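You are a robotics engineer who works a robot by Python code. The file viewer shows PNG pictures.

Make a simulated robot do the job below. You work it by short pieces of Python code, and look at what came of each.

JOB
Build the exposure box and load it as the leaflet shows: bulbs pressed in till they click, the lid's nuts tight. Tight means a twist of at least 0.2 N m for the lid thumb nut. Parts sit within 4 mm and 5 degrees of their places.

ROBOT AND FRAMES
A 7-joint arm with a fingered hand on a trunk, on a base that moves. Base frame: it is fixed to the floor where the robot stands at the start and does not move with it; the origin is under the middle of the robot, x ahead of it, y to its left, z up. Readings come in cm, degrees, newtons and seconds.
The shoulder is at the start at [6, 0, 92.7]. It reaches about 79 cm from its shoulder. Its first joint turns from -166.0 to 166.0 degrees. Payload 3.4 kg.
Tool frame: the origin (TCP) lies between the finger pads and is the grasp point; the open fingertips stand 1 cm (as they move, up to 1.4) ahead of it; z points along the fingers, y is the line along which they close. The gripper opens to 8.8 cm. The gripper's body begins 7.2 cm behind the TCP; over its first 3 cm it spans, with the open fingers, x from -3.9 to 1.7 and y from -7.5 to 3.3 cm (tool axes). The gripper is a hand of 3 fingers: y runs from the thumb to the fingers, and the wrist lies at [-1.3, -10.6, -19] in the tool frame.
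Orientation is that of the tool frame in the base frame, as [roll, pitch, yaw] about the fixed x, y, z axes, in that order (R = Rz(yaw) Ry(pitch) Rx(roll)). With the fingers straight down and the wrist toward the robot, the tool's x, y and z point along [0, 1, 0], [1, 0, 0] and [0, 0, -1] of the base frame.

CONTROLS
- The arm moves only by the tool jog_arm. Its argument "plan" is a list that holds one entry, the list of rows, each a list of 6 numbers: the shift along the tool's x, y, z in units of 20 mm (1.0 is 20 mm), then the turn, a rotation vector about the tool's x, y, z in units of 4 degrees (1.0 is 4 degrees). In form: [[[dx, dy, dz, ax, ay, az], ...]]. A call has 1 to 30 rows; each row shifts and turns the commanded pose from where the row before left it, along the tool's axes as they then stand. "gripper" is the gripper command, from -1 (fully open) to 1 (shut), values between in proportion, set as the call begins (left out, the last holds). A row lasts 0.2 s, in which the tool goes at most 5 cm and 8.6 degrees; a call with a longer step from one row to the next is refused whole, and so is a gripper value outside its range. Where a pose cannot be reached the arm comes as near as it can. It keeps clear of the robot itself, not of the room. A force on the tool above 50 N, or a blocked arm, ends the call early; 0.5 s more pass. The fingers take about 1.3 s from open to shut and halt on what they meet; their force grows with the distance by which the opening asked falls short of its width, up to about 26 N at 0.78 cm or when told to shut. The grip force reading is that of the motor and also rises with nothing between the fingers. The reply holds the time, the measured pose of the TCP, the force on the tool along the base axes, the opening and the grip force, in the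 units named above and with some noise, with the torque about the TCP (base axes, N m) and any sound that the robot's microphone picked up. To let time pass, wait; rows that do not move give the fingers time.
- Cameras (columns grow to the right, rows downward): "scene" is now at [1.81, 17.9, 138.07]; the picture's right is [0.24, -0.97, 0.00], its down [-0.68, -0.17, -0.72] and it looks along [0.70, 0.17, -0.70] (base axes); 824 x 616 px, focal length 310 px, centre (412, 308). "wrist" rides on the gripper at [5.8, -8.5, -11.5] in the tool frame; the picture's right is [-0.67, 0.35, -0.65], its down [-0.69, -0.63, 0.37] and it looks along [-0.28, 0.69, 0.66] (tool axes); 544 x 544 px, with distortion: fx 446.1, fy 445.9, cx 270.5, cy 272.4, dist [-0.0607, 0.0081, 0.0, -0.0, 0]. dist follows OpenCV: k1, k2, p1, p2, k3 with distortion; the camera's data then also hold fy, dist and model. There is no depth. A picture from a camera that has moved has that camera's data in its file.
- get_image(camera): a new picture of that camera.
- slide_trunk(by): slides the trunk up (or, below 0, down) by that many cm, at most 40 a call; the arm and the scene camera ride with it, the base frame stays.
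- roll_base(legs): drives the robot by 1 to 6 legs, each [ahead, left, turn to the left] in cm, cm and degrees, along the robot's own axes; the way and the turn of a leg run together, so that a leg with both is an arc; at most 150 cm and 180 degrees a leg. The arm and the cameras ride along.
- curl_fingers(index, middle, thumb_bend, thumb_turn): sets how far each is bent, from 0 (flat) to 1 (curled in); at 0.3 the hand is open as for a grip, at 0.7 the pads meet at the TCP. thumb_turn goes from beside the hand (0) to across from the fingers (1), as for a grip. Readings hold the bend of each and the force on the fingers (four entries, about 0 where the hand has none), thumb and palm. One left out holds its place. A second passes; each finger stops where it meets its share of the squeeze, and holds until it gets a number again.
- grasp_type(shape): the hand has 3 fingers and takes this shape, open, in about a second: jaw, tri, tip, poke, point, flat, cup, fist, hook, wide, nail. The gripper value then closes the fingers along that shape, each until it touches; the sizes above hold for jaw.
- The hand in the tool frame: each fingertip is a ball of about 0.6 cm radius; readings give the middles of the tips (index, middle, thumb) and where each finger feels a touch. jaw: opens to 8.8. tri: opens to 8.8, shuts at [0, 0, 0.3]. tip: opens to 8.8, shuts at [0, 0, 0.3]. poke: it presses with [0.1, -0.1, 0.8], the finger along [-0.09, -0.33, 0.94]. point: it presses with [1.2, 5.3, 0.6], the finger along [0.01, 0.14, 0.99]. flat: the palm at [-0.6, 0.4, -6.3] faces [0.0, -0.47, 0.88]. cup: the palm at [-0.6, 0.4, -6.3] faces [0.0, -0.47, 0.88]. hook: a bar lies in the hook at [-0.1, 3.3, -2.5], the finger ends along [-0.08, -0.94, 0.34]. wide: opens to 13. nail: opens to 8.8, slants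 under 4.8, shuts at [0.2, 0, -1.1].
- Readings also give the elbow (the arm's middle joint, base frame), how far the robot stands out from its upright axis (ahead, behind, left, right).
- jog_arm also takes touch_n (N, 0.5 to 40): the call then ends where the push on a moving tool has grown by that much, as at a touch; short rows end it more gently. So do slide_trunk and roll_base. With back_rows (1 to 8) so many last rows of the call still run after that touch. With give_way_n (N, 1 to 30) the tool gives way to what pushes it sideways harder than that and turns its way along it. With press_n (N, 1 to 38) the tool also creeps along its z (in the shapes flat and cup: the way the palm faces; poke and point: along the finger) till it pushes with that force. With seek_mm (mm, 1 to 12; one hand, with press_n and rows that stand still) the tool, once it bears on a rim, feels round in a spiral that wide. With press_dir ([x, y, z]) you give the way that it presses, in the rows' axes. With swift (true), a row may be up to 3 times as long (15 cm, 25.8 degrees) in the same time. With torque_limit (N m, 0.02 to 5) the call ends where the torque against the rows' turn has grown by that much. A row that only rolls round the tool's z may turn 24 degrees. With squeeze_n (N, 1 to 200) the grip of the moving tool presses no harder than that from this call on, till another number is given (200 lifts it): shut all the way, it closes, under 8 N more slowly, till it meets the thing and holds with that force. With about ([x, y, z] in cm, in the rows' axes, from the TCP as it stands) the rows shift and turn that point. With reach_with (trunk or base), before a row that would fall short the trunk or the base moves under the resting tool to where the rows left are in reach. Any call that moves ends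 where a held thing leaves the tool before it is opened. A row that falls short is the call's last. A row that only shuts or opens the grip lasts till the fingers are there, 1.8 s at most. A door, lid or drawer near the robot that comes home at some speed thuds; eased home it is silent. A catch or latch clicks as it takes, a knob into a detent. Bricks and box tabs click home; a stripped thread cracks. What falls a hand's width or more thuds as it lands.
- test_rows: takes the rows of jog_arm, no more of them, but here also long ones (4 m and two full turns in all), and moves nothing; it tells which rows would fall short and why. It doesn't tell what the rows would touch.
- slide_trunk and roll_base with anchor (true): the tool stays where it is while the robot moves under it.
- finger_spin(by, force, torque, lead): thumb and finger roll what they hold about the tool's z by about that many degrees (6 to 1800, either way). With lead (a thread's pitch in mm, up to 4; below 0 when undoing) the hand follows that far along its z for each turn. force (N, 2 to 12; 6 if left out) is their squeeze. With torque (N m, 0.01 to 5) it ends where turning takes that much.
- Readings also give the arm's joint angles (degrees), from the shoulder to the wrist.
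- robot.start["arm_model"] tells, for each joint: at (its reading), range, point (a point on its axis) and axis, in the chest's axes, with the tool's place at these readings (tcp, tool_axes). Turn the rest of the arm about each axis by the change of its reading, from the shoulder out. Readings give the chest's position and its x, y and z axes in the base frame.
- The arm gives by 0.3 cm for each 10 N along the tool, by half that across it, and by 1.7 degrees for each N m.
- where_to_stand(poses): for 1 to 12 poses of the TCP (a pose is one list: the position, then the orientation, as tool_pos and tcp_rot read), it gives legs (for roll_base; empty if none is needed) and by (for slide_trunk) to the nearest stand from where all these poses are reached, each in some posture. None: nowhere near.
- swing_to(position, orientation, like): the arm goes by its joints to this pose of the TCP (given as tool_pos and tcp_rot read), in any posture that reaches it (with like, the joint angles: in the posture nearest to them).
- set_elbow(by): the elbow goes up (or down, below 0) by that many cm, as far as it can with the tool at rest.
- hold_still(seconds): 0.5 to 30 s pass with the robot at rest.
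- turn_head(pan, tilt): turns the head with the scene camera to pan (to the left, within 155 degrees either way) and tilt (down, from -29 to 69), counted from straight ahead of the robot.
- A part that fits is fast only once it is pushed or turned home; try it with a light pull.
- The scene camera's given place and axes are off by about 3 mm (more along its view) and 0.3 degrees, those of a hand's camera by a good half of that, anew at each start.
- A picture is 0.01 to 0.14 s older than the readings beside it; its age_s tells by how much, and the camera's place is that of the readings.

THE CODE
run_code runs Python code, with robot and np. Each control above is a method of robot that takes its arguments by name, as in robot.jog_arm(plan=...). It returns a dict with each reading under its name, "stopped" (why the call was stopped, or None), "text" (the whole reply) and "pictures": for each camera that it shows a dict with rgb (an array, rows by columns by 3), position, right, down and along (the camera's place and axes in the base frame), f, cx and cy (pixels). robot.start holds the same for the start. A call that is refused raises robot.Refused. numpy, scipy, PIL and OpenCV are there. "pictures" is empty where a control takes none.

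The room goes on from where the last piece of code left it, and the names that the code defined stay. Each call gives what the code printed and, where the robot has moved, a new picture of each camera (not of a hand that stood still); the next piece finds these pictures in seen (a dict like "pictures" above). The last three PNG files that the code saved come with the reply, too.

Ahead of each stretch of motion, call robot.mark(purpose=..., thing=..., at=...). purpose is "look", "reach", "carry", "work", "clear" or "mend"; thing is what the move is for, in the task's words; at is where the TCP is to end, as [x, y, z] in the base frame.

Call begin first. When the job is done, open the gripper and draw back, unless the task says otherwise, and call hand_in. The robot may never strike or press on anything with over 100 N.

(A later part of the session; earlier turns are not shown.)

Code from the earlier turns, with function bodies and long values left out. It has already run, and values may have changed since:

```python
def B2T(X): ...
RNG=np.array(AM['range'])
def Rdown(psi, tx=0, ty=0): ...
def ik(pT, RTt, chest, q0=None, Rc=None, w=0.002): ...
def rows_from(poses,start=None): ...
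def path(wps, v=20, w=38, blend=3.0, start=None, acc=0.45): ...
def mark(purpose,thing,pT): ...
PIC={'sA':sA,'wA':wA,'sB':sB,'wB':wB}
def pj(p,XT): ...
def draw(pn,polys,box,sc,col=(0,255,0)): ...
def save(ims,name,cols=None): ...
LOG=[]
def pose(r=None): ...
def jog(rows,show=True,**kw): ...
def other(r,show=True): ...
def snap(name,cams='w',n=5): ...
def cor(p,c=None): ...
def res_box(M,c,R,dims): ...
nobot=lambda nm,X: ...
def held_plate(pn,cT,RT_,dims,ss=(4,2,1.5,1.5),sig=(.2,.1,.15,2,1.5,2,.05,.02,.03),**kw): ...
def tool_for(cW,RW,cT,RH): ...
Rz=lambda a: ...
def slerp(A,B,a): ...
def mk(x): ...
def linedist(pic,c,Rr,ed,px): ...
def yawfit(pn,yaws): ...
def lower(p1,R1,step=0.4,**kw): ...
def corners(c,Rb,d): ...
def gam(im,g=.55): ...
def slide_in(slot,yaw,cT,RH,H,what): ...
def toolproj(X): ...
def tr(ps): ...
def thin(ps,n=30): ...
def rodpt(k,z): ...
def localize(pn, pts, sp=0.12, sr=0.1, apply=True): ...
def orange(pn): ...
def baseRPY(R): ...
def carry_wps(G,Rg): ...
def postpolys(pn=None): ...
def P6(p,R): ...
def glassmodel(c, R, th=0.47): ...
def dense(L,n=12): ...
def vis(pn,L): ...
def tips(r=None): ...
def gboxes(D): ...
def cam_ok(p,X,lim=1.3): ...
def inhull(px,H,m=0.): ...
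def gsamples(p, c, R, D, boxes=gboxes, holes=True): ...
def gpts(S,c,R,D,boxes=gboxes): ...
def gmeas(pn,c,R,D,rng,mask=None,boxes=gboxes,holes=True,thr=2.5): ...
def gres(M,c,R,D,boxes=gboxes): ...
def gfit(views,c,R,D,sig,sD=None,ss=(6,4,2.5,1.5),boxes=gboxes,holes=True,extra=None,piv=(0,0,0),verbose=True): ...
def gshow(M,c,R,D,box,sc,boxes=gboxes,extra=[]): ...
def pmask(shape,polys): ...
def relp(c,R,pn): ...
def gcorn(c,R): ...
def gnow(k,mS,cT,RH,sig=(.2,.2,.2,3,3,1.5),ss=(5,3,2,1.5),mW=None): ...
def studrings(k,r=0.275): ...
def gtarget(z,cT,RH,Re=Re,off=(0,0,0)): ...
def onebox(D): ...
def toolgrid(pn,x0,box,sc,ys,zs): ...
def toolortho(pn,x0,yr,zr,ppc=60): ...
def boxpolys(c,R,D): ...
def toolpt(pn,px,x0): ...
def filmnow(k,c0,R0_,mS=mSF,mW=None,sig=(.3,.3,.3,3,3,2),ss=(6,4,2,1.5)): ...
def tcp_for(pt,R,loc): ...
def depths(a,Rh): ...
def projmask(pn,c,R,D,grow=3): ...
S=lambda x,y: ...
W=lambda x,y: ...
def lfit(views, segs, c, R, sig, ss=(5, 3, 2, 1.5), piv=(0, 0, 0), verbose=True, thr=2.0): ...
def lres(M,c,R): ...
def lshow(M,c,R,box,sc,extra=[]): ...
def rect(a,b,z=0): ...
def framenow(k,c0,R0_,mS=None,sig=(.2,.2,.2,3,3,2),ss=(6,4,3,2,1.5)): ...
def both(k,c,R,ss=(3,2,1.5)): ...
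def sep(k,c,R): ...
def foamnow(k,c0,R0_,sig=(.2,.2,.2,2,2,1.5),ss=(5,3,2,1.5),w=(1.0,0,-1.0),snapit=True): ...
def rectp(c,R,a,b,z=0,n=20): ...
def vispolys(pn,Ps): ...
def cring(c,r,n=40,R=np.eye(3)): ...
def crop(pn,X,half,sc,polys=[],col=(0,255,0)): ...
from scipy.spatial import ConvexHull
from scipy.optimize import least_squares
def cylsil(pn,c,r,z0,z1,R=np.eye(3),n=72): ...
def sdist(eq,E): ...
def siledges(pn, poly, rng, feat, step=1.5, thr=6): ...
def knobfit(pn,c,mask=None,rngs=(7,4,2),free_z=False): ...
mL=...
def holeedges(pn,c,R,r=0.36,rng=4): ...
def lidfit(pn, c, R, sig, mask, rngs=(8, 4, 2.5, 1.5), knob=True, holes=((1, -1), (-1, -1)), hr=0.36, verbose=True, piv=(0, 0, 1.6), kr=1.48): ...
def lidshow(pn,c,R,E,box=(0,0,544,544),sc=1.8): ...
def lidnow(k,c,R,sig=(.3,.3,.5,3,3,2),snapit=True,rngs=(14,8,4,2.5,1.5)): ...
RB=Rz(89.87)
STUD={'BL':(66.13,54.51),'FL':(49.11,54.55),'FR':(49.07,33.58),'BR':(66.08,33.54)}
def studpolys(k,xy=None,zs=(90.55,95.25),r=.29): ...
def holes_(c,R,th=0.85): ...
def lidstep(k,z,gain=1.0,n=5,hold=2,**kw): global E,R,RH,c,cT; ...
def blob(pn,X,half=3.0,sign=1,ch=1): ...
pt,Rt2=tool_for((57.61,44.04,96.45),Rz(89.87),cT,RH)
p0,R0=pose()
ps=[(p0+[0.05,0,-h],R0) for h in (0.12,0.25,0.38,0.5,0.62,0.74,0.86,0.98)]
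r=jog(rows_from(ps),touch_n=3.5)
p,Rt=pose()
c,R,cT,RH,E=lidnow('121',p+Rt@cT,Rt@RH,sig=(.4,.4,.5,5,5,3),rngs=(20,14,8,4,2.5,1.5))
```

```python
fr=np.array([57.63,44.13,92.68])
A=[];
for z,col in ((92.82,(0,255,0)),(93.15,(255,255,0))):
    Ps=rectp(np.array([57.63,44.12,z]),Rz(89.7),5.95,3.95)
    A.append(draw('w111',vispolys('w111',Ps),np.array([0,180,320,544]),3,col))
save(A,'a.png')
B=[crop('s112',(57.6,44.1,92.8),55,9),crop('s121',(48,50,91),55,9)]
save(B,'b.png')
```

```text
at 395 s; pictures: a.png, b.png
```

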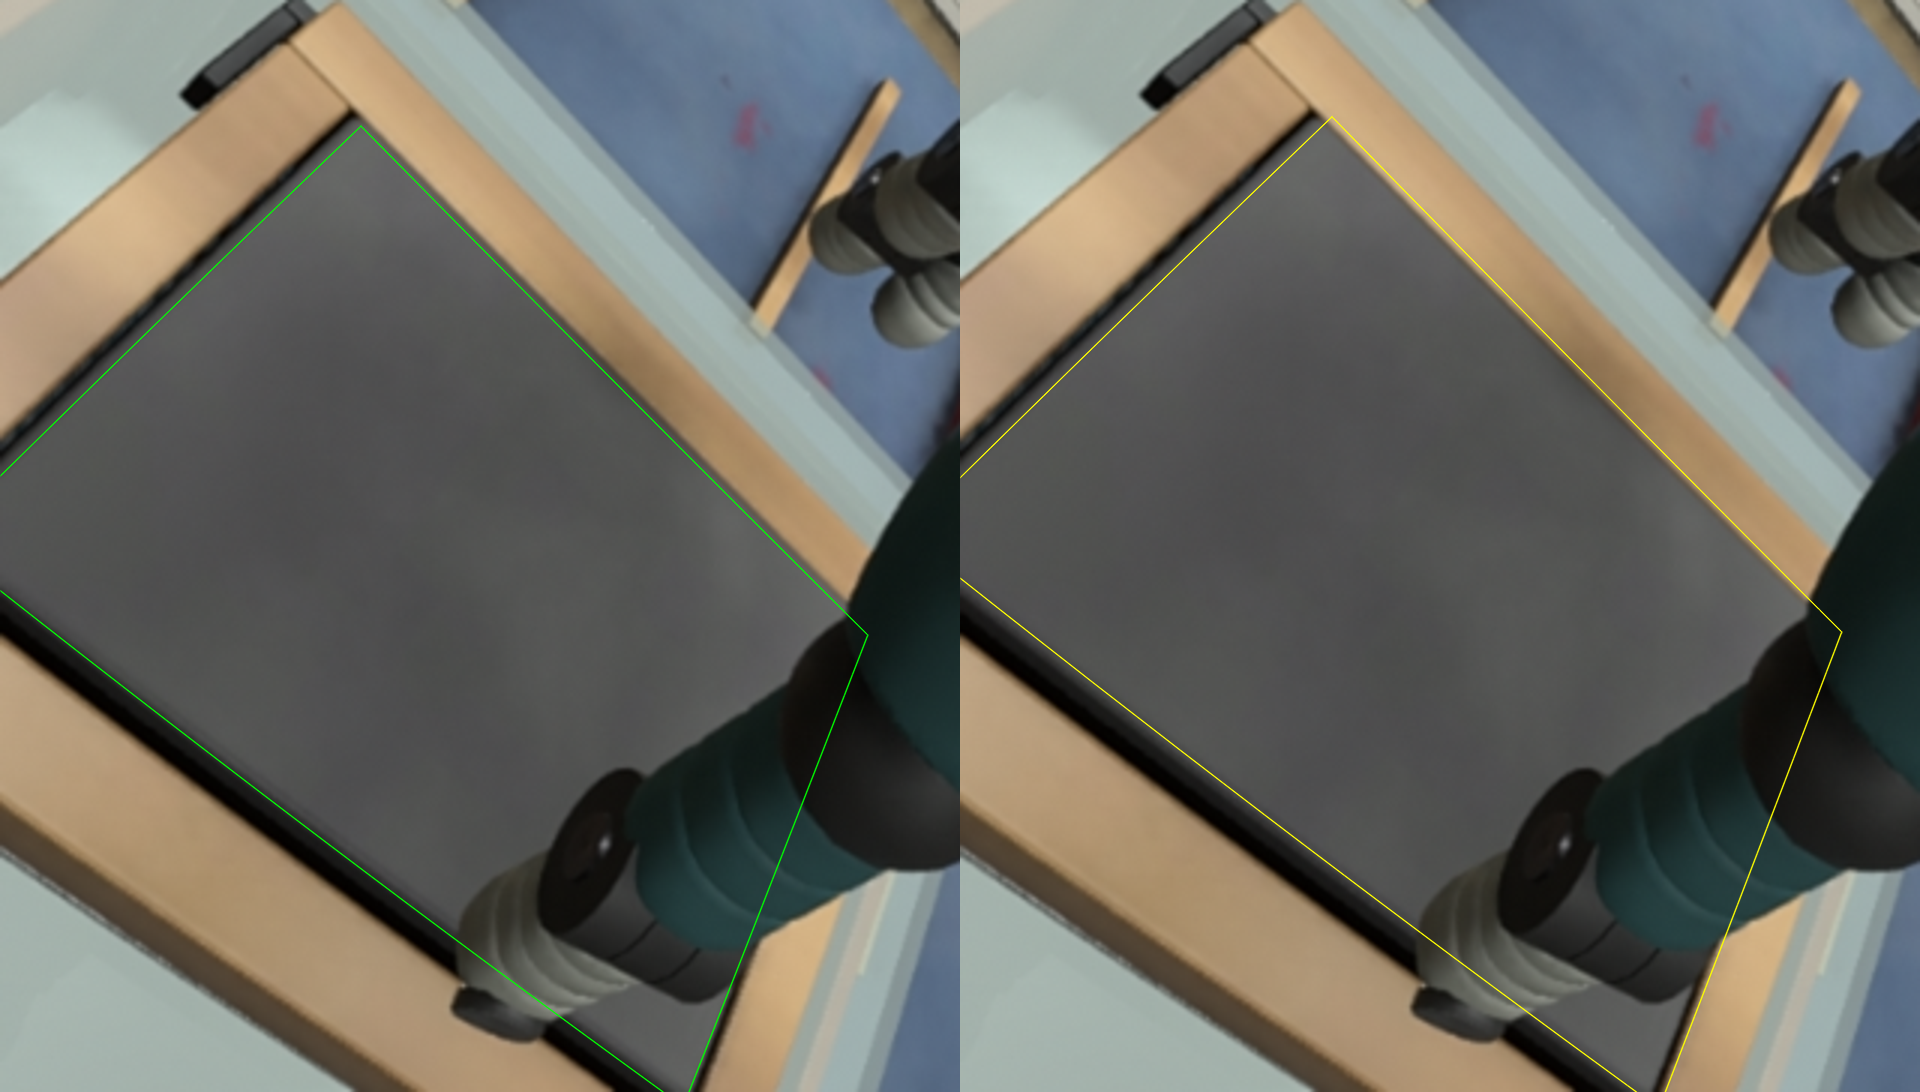

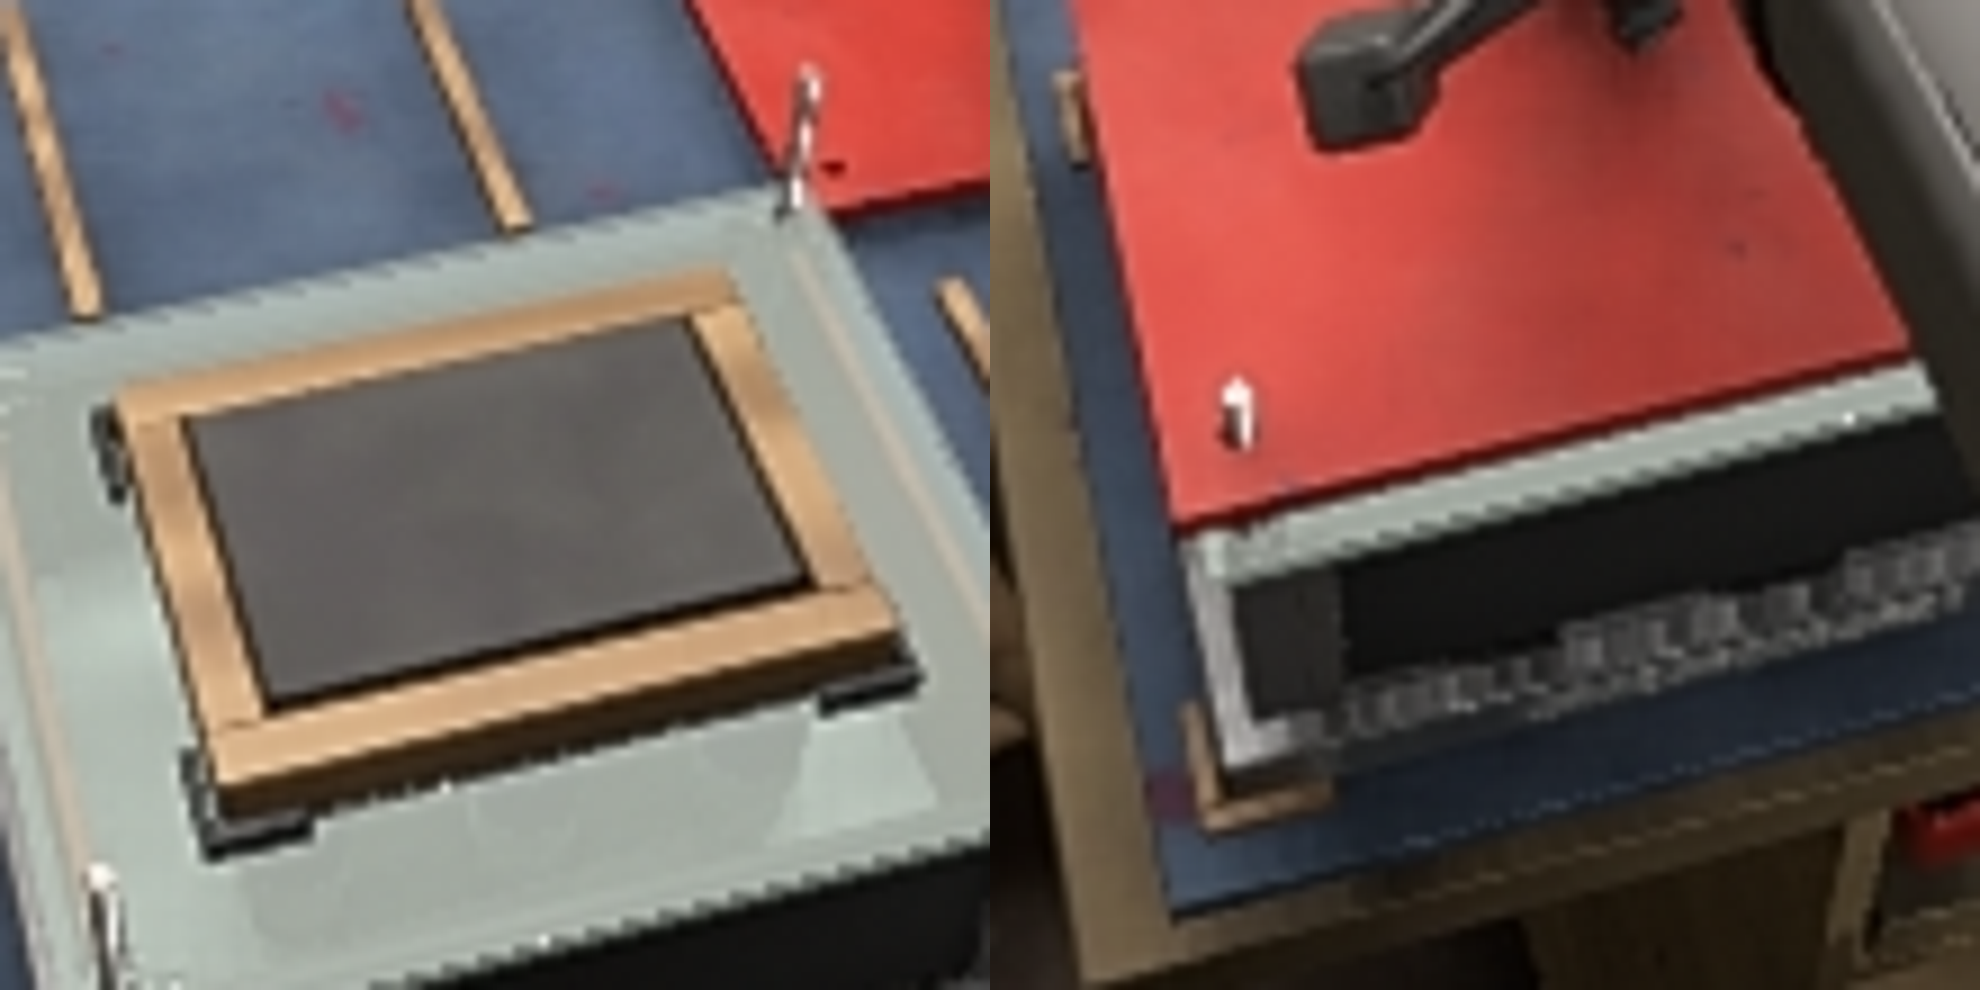

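```python
p0,R0=pose();mark('clear','lid',p0+[0,0,4.6])
r=jog(rows_from([(p0+[0,0,h],R0) for h in (0.0,0.05,0.15,0.25,0.4,1.2,2.6,3.9,4.6)]),gripper=0.15)
snap('122','ws',4)
c,R,E=lidfit('w122',np.array([57.58,44.04,93.93]),RB,(.2,.2,.3,2,2,1),mL,rngs=(8,4,2.5,1.5),holes=())
save([lidshow('w122',c,R,E)],'a.png')
print(type(LOG),len(LOG)); print(LOG[-1] if not isinstance(LOG[-1],dict) else list(LOG[-1].keys()))
```

```text
t=398.6 p=[57.62 44.45 99.73] psi=1.1 z=[0.028, -0.116, -0.993] F=[ 0.6 -0.1 -0.3] T=[ 0.01  0.03 -0.02] w=5.28 gf=0.1 ff=[0.1, 0.1, 0.0, 0.0, 0.0, 0.1] q=[16, -31, 15, 132, 6, 40, -7]  
   joints allow a turn about the tool's z of: [10.0, -180.0]
   est [57.59 44.48 99.62] psi 1.11 innov [ 0.01 -0.13  0.09] [-0.15 -0.06  0.12]
lid c [57.67 44.09 93.97] yaw 89.65 n [-0.008, 0.003, 1.0] [(120, -0.03, 0.12), (111, -0.16, 0.2)] sd [0.02 0.02 0.03 0.16 0.1  0.16]
<class 'list'> 177
['stopped', 'text', 'time', 'tool_pos', 'tcp_rot', 'contact_force', 'ft_torque', 'grip_width', 'gripper_force', 'shape', 'bend', 'finger forces', 'fingertips', 'joint angles', 'elbow', "joints allow a turn about the tool's z of", 'trunk travel left (down, up)', 'robot x, y, heading', 'stands out', 'chest position', 'chest axes', 'head pan, tilt']
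at 399 s; pictures: scene, wrist, a.png
```

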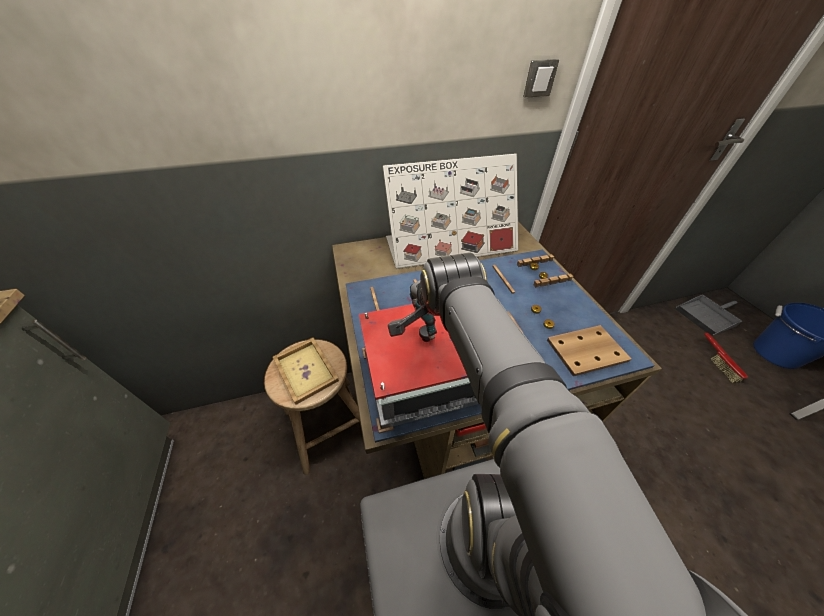

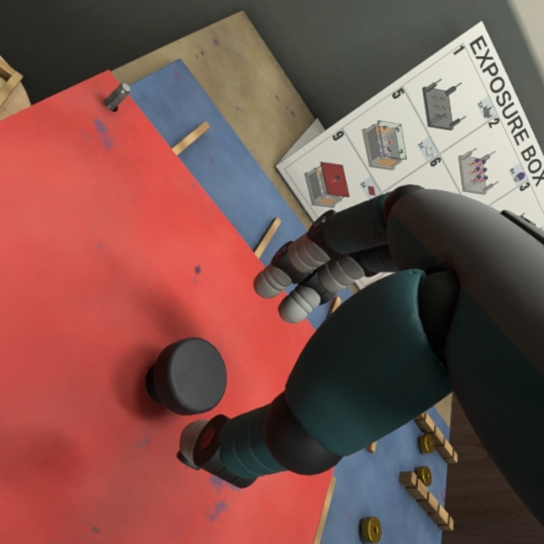

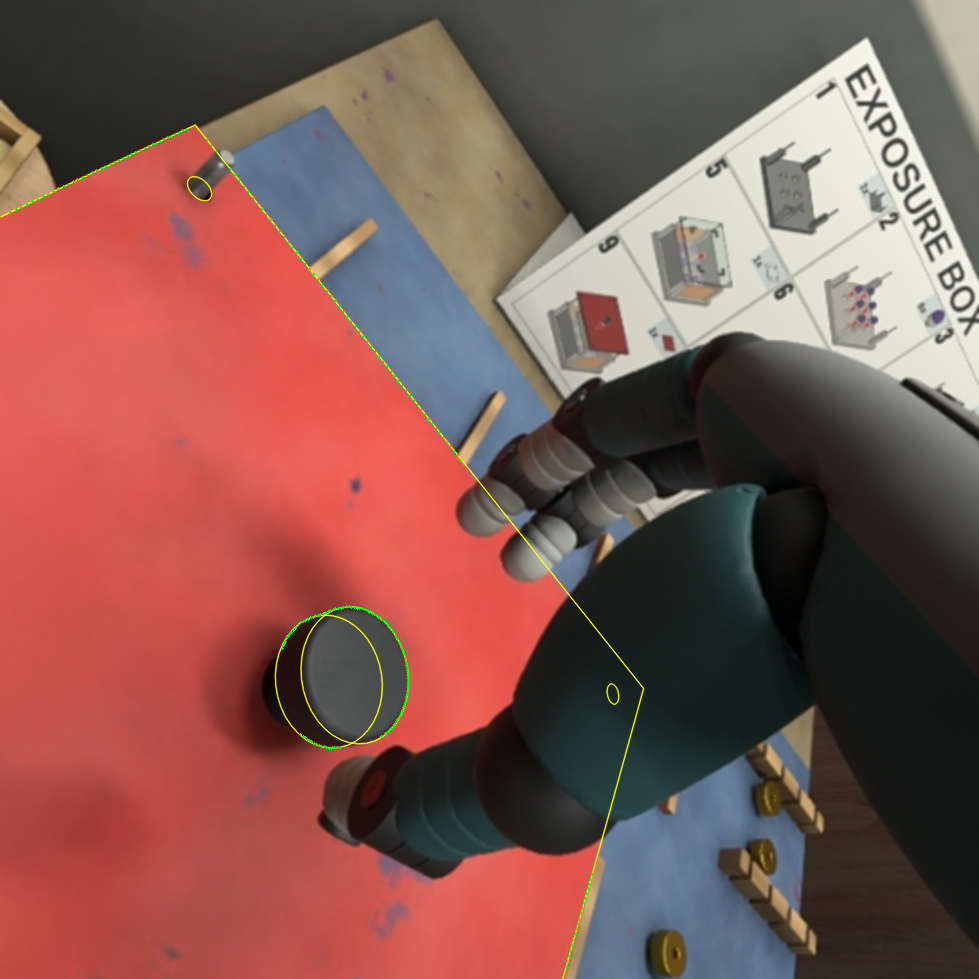

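```python
from collections import Counter
print(Counter(l.get('shape') for l in LOG))
for l in LOG:
    if l.get('shape') in('tip','nail'): print(l['time'],l['shape'],l['grip_width'],l['fingertips'])
NUT={1:(68.5,9.26),2:(62.88,8.95),3:(80.5,-0.3),4:(85,-0.3)}
for n,xy in NUT.items():
    X=np.r_[xy,82.2];o=[]
    for k in PIC:
        if k[0]!='w': continue
        try: p=cor(PIC[k])
        except Exception: continue
        if not cam_ok(p,X[None])[0]: continue
        px=np.atleast_2d(pj(p,X))[0]
        if 25<px[0]<519 and 25<px[1]<519:
            col=p['rgb'][int(px[1])-8:int(px[1])+9,int(px[0])-8:int(px[0])+9].reshape(-1,3).astype(float)
            y=((col[:,0]>1.8*col[:,2])&(col[:,1]>1.5*col[:,2])&(col[:,1]>.65*col[:,0])).mean()
            if y>.45: o.append((round(float(np.linalg.norm(B2T(p['position'])-X)),1),k))
    print(n,sorted(o)[:14])
```

```text
Counter({'jaw': 102, 'wide': 75})
1 [(19.7, 'w106'), (20.9, 'w108'), (22.2, 'w72'), (22.5, 'w62'), (22.7, 'w67'), (22.9, 'w68'), (23.0, 'w74'), (23.1, 'w65'), (23.1, 'w79'), (23.2, 'w63'), (23.2, 'w64'), (23.2, 'w75'), (23.2, 'w76'), (23.2, 'w77')]
2 [(19.0, 'w8'), (19.1, 'w10'), (20.9, 'w3'), (23.2, 'w4'), (26.0, 'w100'), (26.8, 'w101'), (26.9, 'w99'), (31.3, 'w33'), (36.3, 'w2'), (58.3, 'w1'), (84.1, 'wB')]
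3 [(21.8, 'w29'), (27.6, 'w107'), (29.4, 'w106'), (30.1, 'w108'), (34.5, 'w10'), (47.5, 'w33'), (64.1, 'w110'), (64.6, 'w109'), (65.2, 'w120'), (65.2, 'w121'), (65.5, 'w119'), (65.6, 'w111'), (66.0, 'w117'), (66.1, 'w118')]
4 [(31.6, 'w107'), (33.2, 'w106'), (33.8, 'w108'), (38.6, 'w10'), (51.6, 'w33'), (67.5, 'w120'), (67.5, 'w121'), (67.8, 'w119'), (67.9, 'w111'), (68.3, 'w117'), (68.4, 'w118'), (68.9, 'w115'), (68.9, 'w116'), (69.2, 'w122')]
at 399 s; pictures: none, as the robot has not moved
```

```python
def nutV(c,R,r,h,n=12):
    a=np.arange(n)*2*np.pi/n;P=np.c_[r*np.cos(a),r*np.sin(a),0*a];return np.array(c)+np.r_[P,P-[0,0,h]]@R.T
def nutsil(pn,c,R,r,h):
    px=pj(cor(PIC[pn]),nutV(c,R,r,h));H=ConvexHull(px);return H.equations,px[H.vertices]
def nutfeat(pn,bg='blue'):
    I=cor(PIC[pn])['rgb'].astype(float)
    if bg=='blue': return 150*(I[...,2]-I[...,0])/(I[...,2]+I[...,0]+15)
    return 300*(I[...,0]-I[...,1])/(I[...,1]+I[...,0]+15)
NR,NH,NHR=1.25,1.15,0.31
def nutfit(views,c,yaw,free=(1,1,1,1,0,0),rngs=(8,4,2,1.5),bg='blue',hole=True,verbose=True):
    # x: u,v,ztop,yaw(of a vertex),r,h
    x0=np.r_[c,yaw,NR,NH];sg=np.array([.5,.5,.3,20,.1,.2])*np.where(np.array(free)>0,np.array(free),1e-3);x=x0.copy()
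    for rng in rngs:
        Es=[]
        for pn in views:
            E=siledges(pn,nutsil(pn,x[:3],Rz(x[3]),x[4],x[5])[1],rng,nutfeat(pn,bg),step=1,thr=10)
            Eh=holeedges(pn,x[:3],np.eye(3),NHR,min(rng,2.5)) if hole and rng<5 else np.zeros((0,2));Es.append((E,Eh))
        def f(y): return np.concatenate([np.r_[sdist(nutsil(pn,y[:3],Rz(y[3]),y[4],y[5])[0],E),sdist(cylsil(pn,y[:3],NHR,0,1e-4,n=24)[0],Eh)] for pn,(E,Eh) in zip(views,Es)])
        so=least_squares(lambda z:np.r_[f(x0+z*sg),z*1.0],(x-x0)/sg,loss='cauchy',f_scale=.6);x=x0+so.x*sg
    e=f(x)
    if verbose: print(views,x,len(e),round(float(np.mean(np.minimum(abs(e),1))),3))
    return x,np.mean(np.minimum(abs(e),1))
def nutbest(views,c,**kw):
    o=[nutfit(views,c,y,verbose=False,**kw) for y in (0,10,20)];x,e=min(o,key=lambda t:t[1]);x[3]%=30;print(views,x,round(e,3));return x
def nutpolys(x,R=None):
    V=nutV(x[:3],Rz(x[3]) if R is None else R,x[4],x[5]);return [np.r_[V[:12],V[:1]],np.r_[V[12:],V[12:13]],cring(x[:3],NHR,20,np.eye(3) if R is None else R)]
x1=nutbest(['w106','w108','w107'],(68.5,9.26,82.2),free=(1,1,1,1,1,1))
x2=nutbest(['w10','w8','w3'],(62.88,8.95,82.2),free=(1,1,1,1,1,1))
save([crop(k,x1[:3],50,4.5,nutpolys(x1)) for k in ['w106','w108','w107','w62']]+[crop(k,x2[:3],50,4.5,nutpolys(x2)) for k in ['w10','w8','w3','w100']],'a.png',4)
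```

```text
['w106', 'w108', 'w107'] [68.95  9.34 81.87 13.5   1.32  0.9 ] 0.454
['w10', 'w8', 'w3'] [62.9   8.96 82.38  3.36  1.28  0.83] 0.235
at 399 s; pictures: a.png
```

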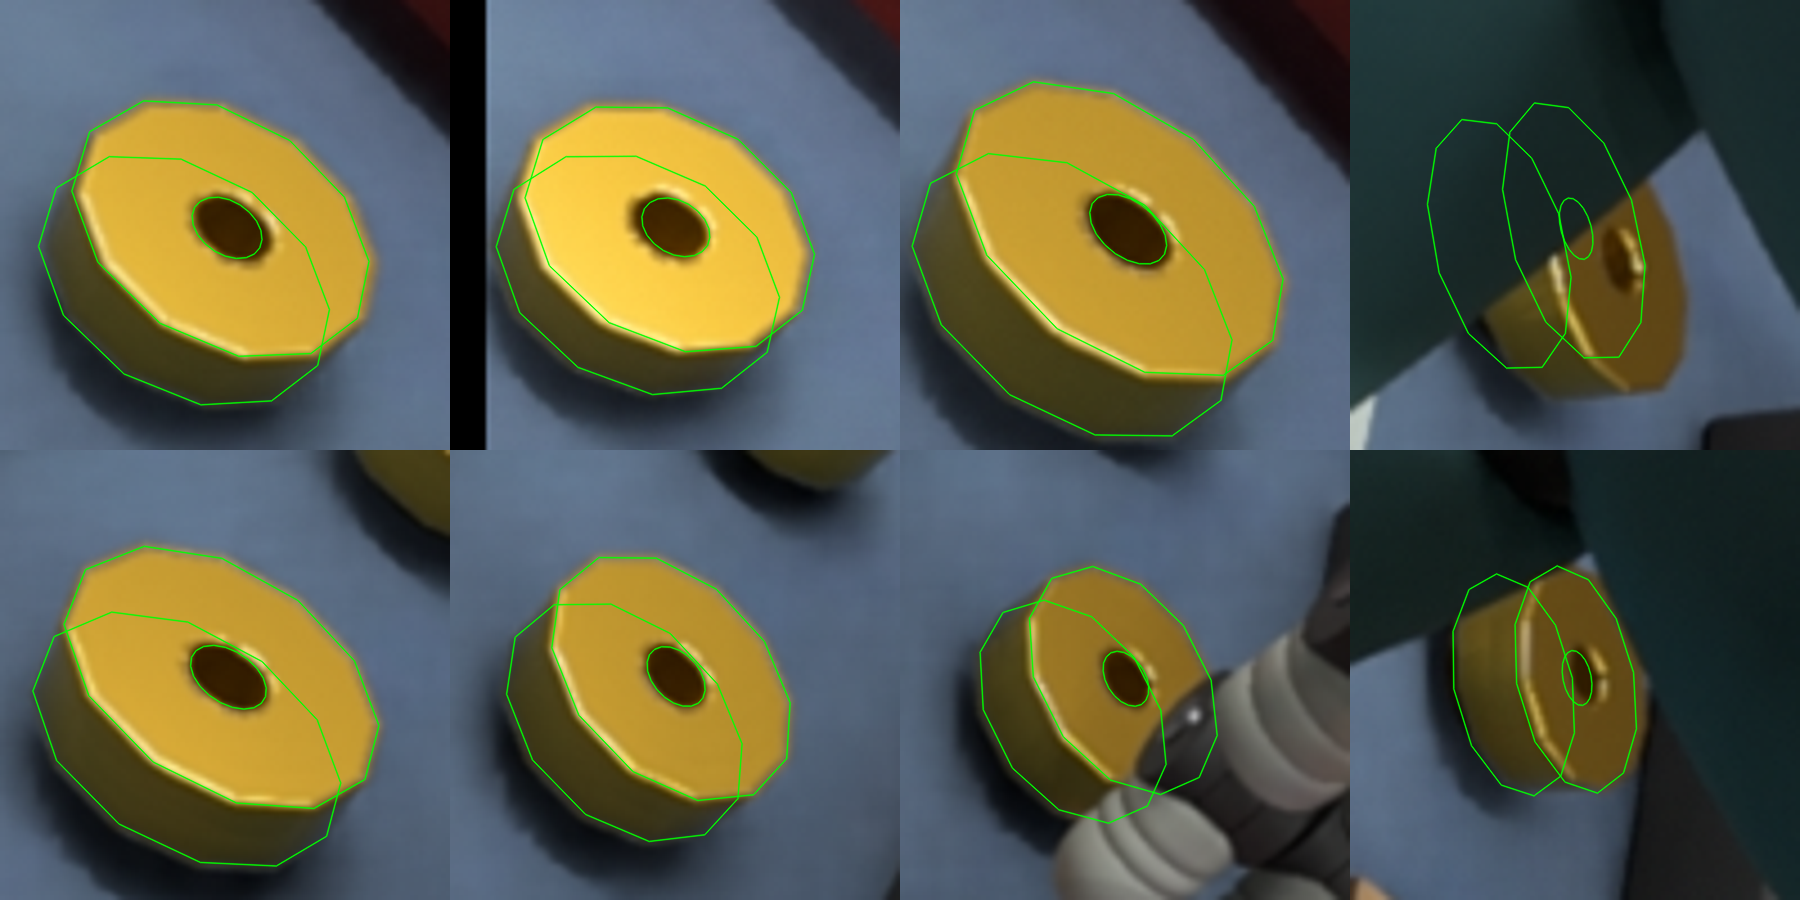

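```python
NHR=0.33
def holec(pn,X,rng=(6,3,2)):
    p=cor(PIC[pn]);a=np.atleast_2d(pj(p,np.array(X,float)))[0];I=p['rgb'].astype(float)
    x0,y0=a.round().astype(int);W=22 if pn[0]=='w' else 4;sub=I[max(y0-W,0):y0+W+1,max(x0-W,0):x0+W+1]
    return sub
for k in ('w62','w72','w122','w120'): pass
ims=[crop(k,(68.55,9.26,82.2),45,5,nutpolys(np.r_[68.55,9.3,82.25,13.5,1.28,.9])) for k in ['w62','w72','w106','w122']]+[crop('s122',(68.55,9.26,82.2),9,25,nutpolys(np.r_[68.55,9.3,82.25,13.5,1.28,.9])),crop('s122',(62.9,8.96,82.2),9,25,nutpolys(x2)),crop('w101',x2[:3],45,5),crop('w29',(80.5,-.3,82.2),45,5)]
save(ims,'a.png',4)
```

```text
at 399 s; pictures: a.png
```

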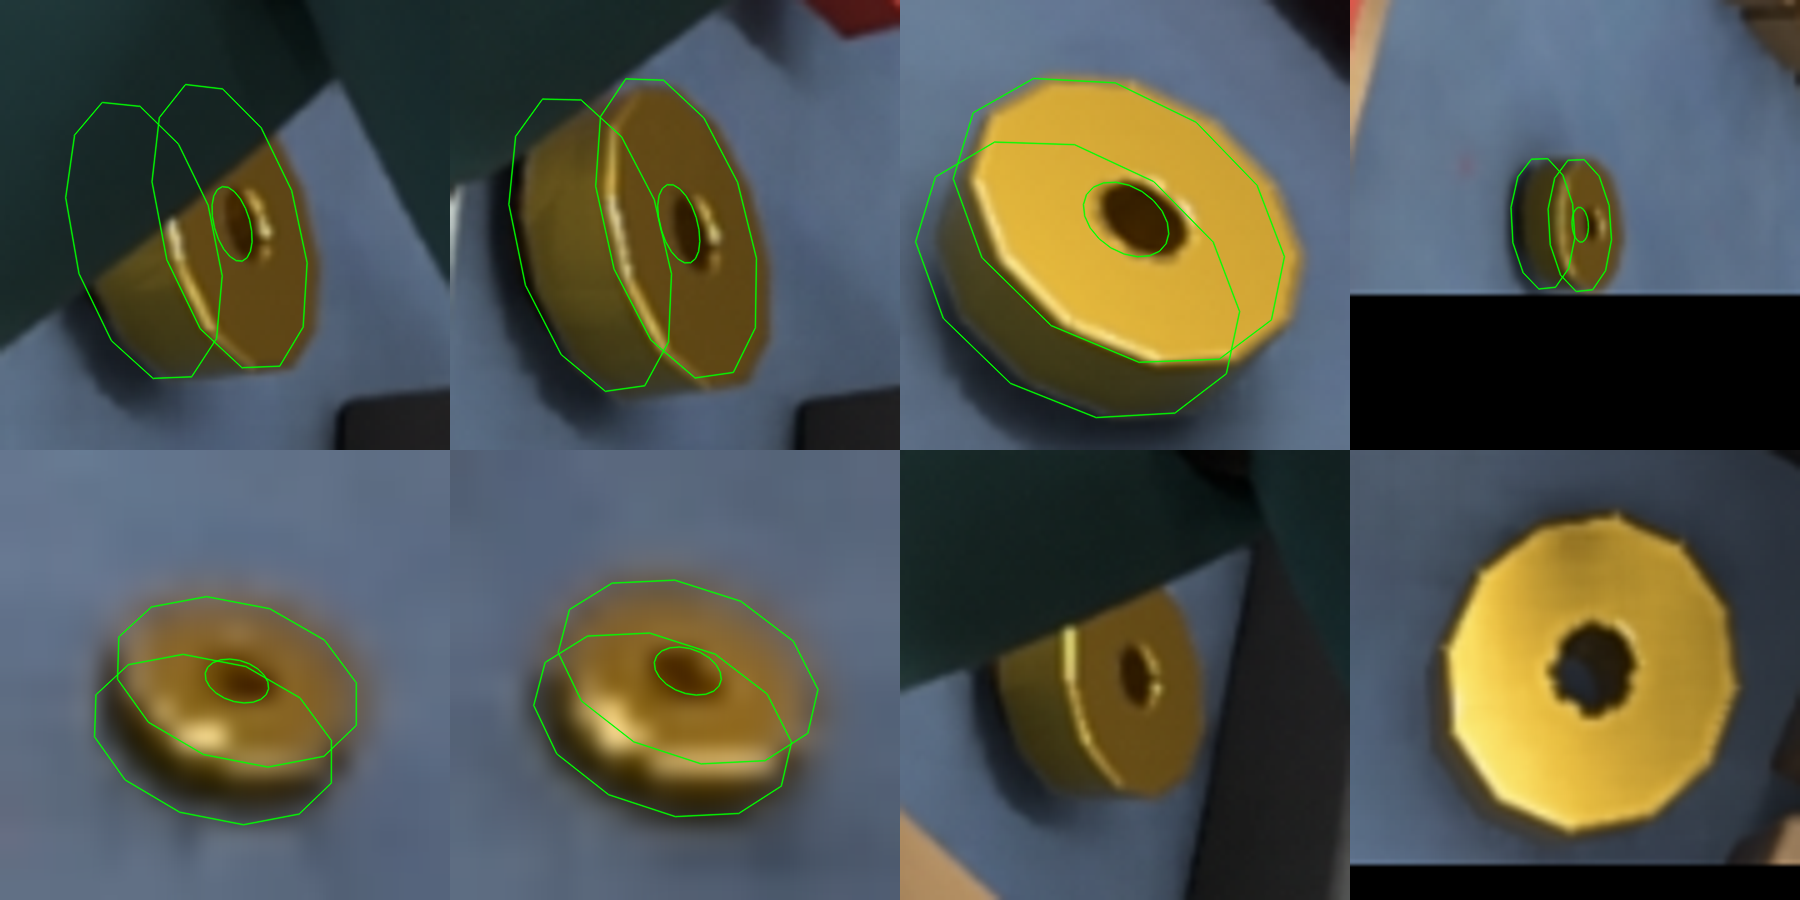

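```python
NR,NH=1.28,0.88
x1=nutbest(['w106','w108','w72','w122','s122'],(68.6,9.27,82.35),free=(1,1,1,1,.3,.3),rngs=(4,2,1.5))
x2=nutbest(['w10','w8','w100','w101','s122'],(62.9,8.96,82.35),free=(1,1,1,1,.3,.3),rngs=(4,2,1.5))
x3=nutbest(['w29','w107','w108','w122'],(80.5,-.3,82.35),free=(1,1,.2,1,0,0),rngs=(10,6,4,2,1.5))
x4=nutbest(['w107','w106','w108','w122','w10'],(85,-.3,82.35),free=(1,1,.2,1,0,0),rngs=(10,6,4,2,1.5))
save([crop(k,x3[:3],70,3.2,nutpolys(x3)) for k in ['w29','w107','w108','w122']]+[crop(k,x4[:3],70,3.2,nutpolys(x4)) for k in ['w107','w106','w108','w10']],'a.png',4)
chest=np.array([19.25,43.5,97.0]);print(RNG)
for k,xy in STUD.items():
    for psi in (-60,-40,-20,0,20,40,60):
        q,e=ik((*xy,95.2),Rdown(psi,0,0),chest);w=np.r_[xy,95.2+19]+Rz(psi)@[-10.6,-1.3,0]
        print(k,psi,q.round(),round(e,2),round(np.linalg.norm(w-[25.3,43.5,97]),1))
```

```text
['w106', 'w108', 'w72', 'w122', 's122'] [68.57  9.27 82.34 11.88  1.3   0.79] 0.498
['w10', 'w8', 'w100', 'w101', 's122'] [62.88  8.96 82.42  3.65  1.28  0.85] 0.352
['w29', 'w107', 'w108', 'w122'] [80.41 -0.48 82.28 20.13  1.28  0.88] 0.549
['w107', 'w106', 'w108', 'w122', 'w10'] [85.27 -0.07 82.2   0.29  1.28  0.88] 0.567
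[[-164.  164.]
 [ -84.  118.]
 [-147.  147.]
 [   2.  147.]
 [-164.  164.]
 [-115.  115.]
 [-172.  172.]]
BL -60 [-36.  13.  -7.  97. -37.  73. 101.] 0.0 43.1
BL -40 [-27.   6.   1. 106. -41.  60.  87.] 0.0 39.9
BL -20 [-19.  -0.   5. 113. -36.  45.  65.] 0.0 37.4
BL 0 [-14.  -3.   4. 117. -20.  33.  31.] 0.0 36.1
BL 20 [-15.  -3.  -3. 116.  10.  31. -15.] 0.0 36.3
BL 40 [-10.   1.  -4. 112.  32.  40. -54.] 0.0 37.8
BL 60 [ -2.   7.   0. 105.  39.  54. -78.] 0.0 40.5
FL -60 [-15. -18.  29. 128. -28.  78. 111.] 0.0 31.3
FL -40 [ -7. -31.  33. 136. -22.  64.  86.] 0.0 28.3
FL -20 [ -7. -39.  28. 142. -15.  52.  60.] 0.0 25.6
FL 0 [-13. -43.  16. 146.  -8.  43.  33.] 0.0 23.8
FL 20 [-22. -43.   1. 147.  -2.  39.   5.] 0.07 23.2
FL 40 [-32. -41. -14. 145.   6.  40. -25.] 0.0 24.1
FL 60 [-40. -37. -26. 141.  14.  47. -53.] 0.0 26.1
FR -60 [ 38. -43.  24. 144. -12.  49.  49.] 0.0 24.5
FR -40 [ 30. -44.  10. 147.  -7.  42.  23.] 0.2 23.1
FR -20 [ 20. -44.  -6. 147.  -1.  40.  -5.] 0.24 23.0
FR 0 [ 13. -42. -19. 145.   8.  43. -35.] 0.0 24.4
FR 20 [  6. -36. -30. 139.  16.  51. -62.] 0.0 26.8
FR 40 [  8. -25. -32. 133.  26.  63. -89.] 0.0 29.7
FR 60 [  17.  -14.  -25.  125.   31.   77. -111.] 0.0 32.7
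BR -60 [  6.   2.   4. 110. -40.  53.  78.] 0.0 38.4
BR -40 [ 13.  -3.   6. 116. -31.  39.  52.] 0.0 36.4
BR -20 [ 15.  -5.   1. 118.  -7.  30.  11.] 0.0 35.7
BR 0 [ 15.  -3.  -5. 116.  22.  34. -35.] 0.0 36.5
BR 20 [ 22.   2.  -4. 110.  37.  46. -66.] 0.0 38.6
BR 40 [ 30.   9.   3. 102.  40.  60. -85.] 0.0 41.6
BR 60 [ 38.  17.  12.  92.  35.  73. -98.] 0.0 45.0
at 399 s; pictures: a.png
```

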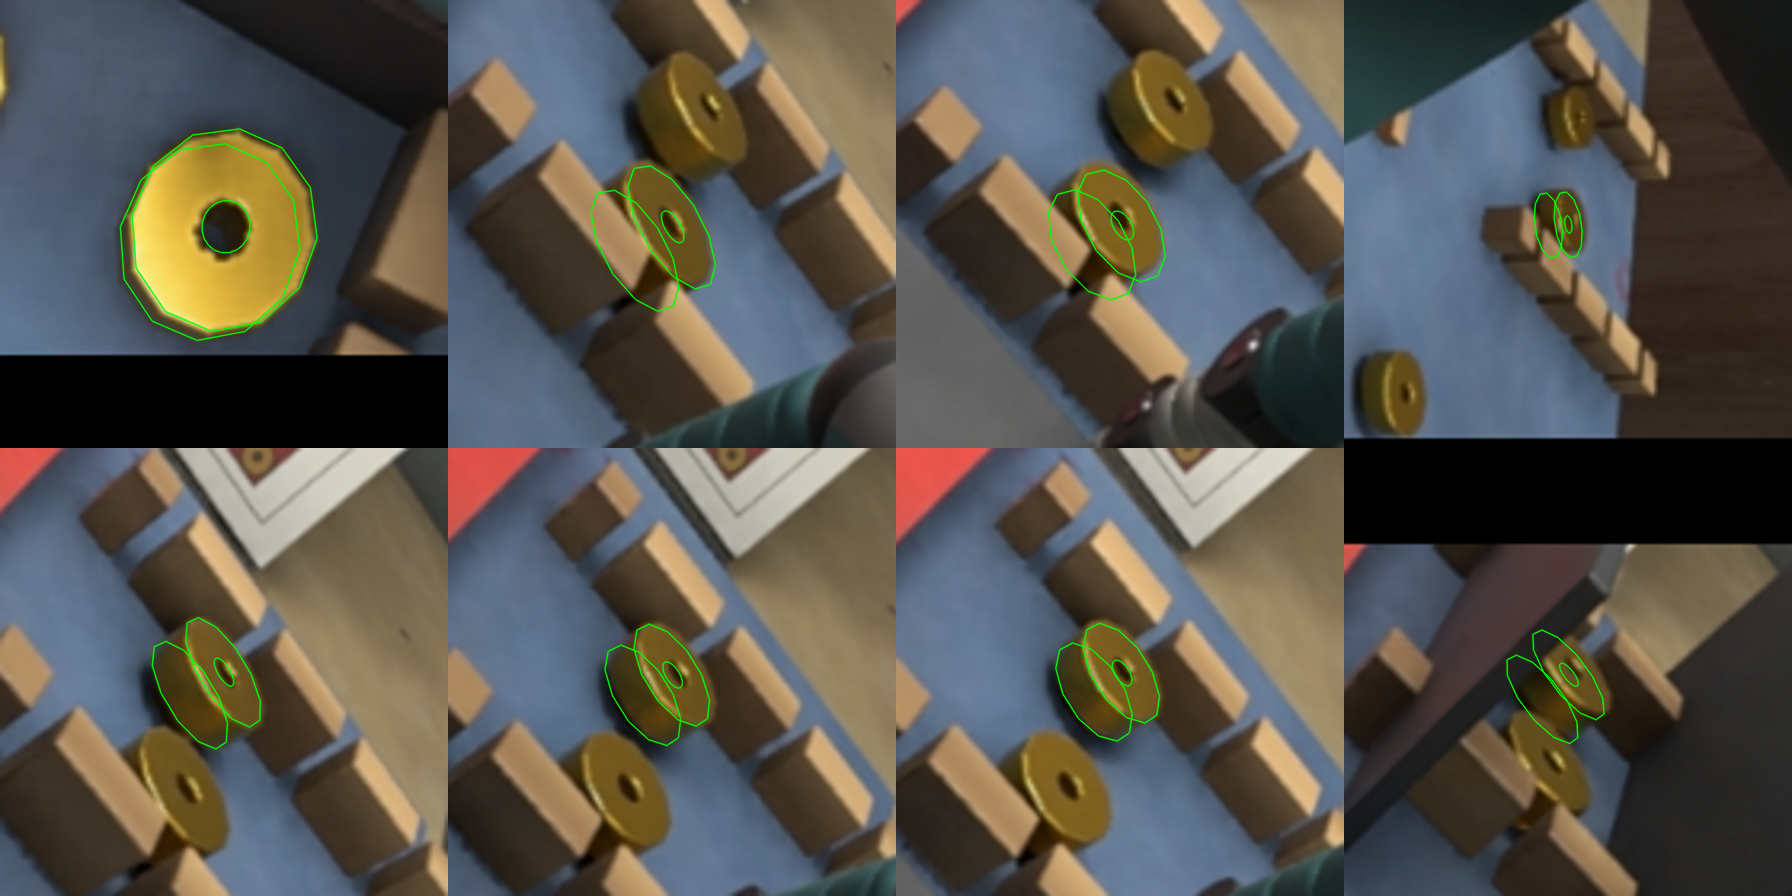

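```python
psi1=-3.1;Rg=Rdown(psi1,0,0);ph=np.array([68.57,9.27,85.6])
mark('reach','lid thumb nut',ph)
r=robot.grasp_type(shape='tip');other(r);print(r['fingertips'],r['bend'])
p0,R0=pose()
wps=[(np.array([59.5,33,99.6]),Rg),(np.array([65.5,18,95]),Rg),(ph+[0,0,3],Rg),(ph,Rg)]
ps=path(wps,22,38,4);print(len(ps),tr(ps))
r=jog(rows_from(ps),gripper=0.08)
snap('123','ws',3)
print(r['fingertips'],r['bend'])
```

```text
t=399.4 p=[57.62 44.45 99.72] psi=1.1 z=[0.028, -0.116, -0.993] F=[ 0.5 -0.1 -0.1] T=[0.01 0.04 0.05] w=8.18 gf=0.0 ff=[0.1, 0.0, 0.2, 0.0, 0.1, 0.0] q=[16, -31, 15, 132, 6, 40, -7]  
[[0.08, 4.9, 0.23], [-0.79, -0.25, -3.41], [0.04, -5.01, 0.09]] [0.3, 0.9, 0.35, 0.98]
12 every row is in reach
t=403.4 p=[68.62  9.45 85.45] psi=-3.2 z=[0.004, 0.005, -1.0] F=[-0.3 -0.   0.4] T=[0. 0. 0.] w=4.04 gf=0.1 ff=[0.1, 0.1, 0.0, 0.0, 0.1, 0.0] q=[33, 38, -19, 80, 55, 46, -76]  
   joints allow a turn about the tool's z of: [130.0, -50.0]
   est [68.61  9.38 85.47] psi -3.13 innov [ 0.06  0.16 -0.21] [-0.23  0.29  0.05]
[[0.05, 2.54, 0.29], [-0.77, -0.4, -3.91], [0.06, -2.73, 0.24]] [0.51, 0.93, 0.5, 1.0]
at 403 s; pictures: scene, wrist
```

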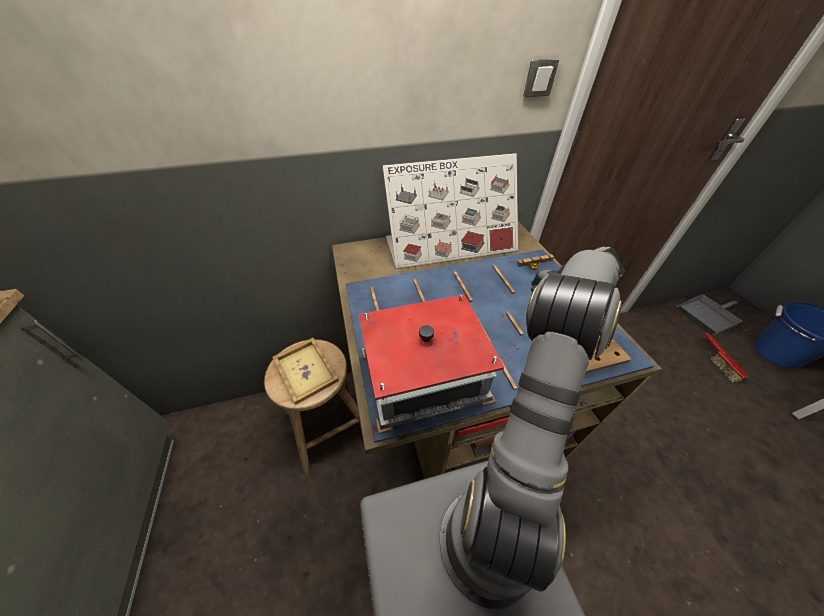

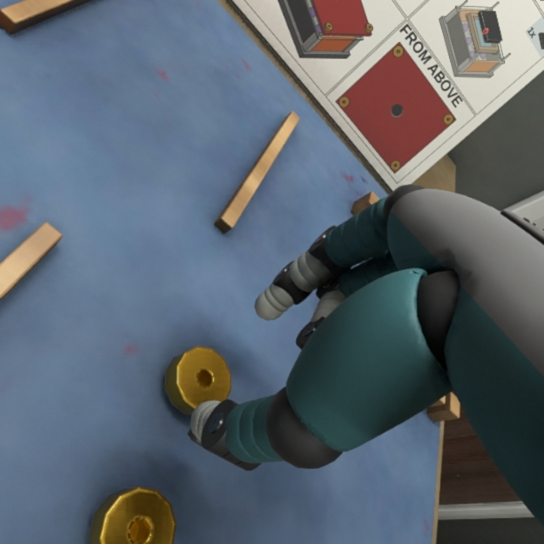

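```python
xa=nutbest(['w123'],x1[:3],free=(1,1,.02,1,0,0),rngs=(8,4,2,1.5))
xb=nutbest(['w123','w122','s122','w106'],x1[:3],free=(1,1,1,1,.3,.3),rngs=(4,2,1.5))
xc=nutbest(['w123'],x2[:3]-[0,0,.08],free=(1,1,.02,1,0,0),rngs=(8,4,2,1.5))
save([crop('w123',xa[:3],50,8,nutpolys(xa)),crop('w123',xc[:3],50,8,nutpolys(xc))],'a.png')
save([crop('s123',(57.6,44,93),85,6)],'b.png')
```

```text
['w123'] [68.57  9.1  82.34 15.08  1.28  0.88] 0.243
['w123', 'w122', 's122', 'w106'] [68.48  9.18 82.49 14.08  1.28  0.82] 0.265
['w123'] [62.9   8.8  82.34  3.3   1.28  0.88] 0.245
at 403 s; pictures: a.png, b.png
```

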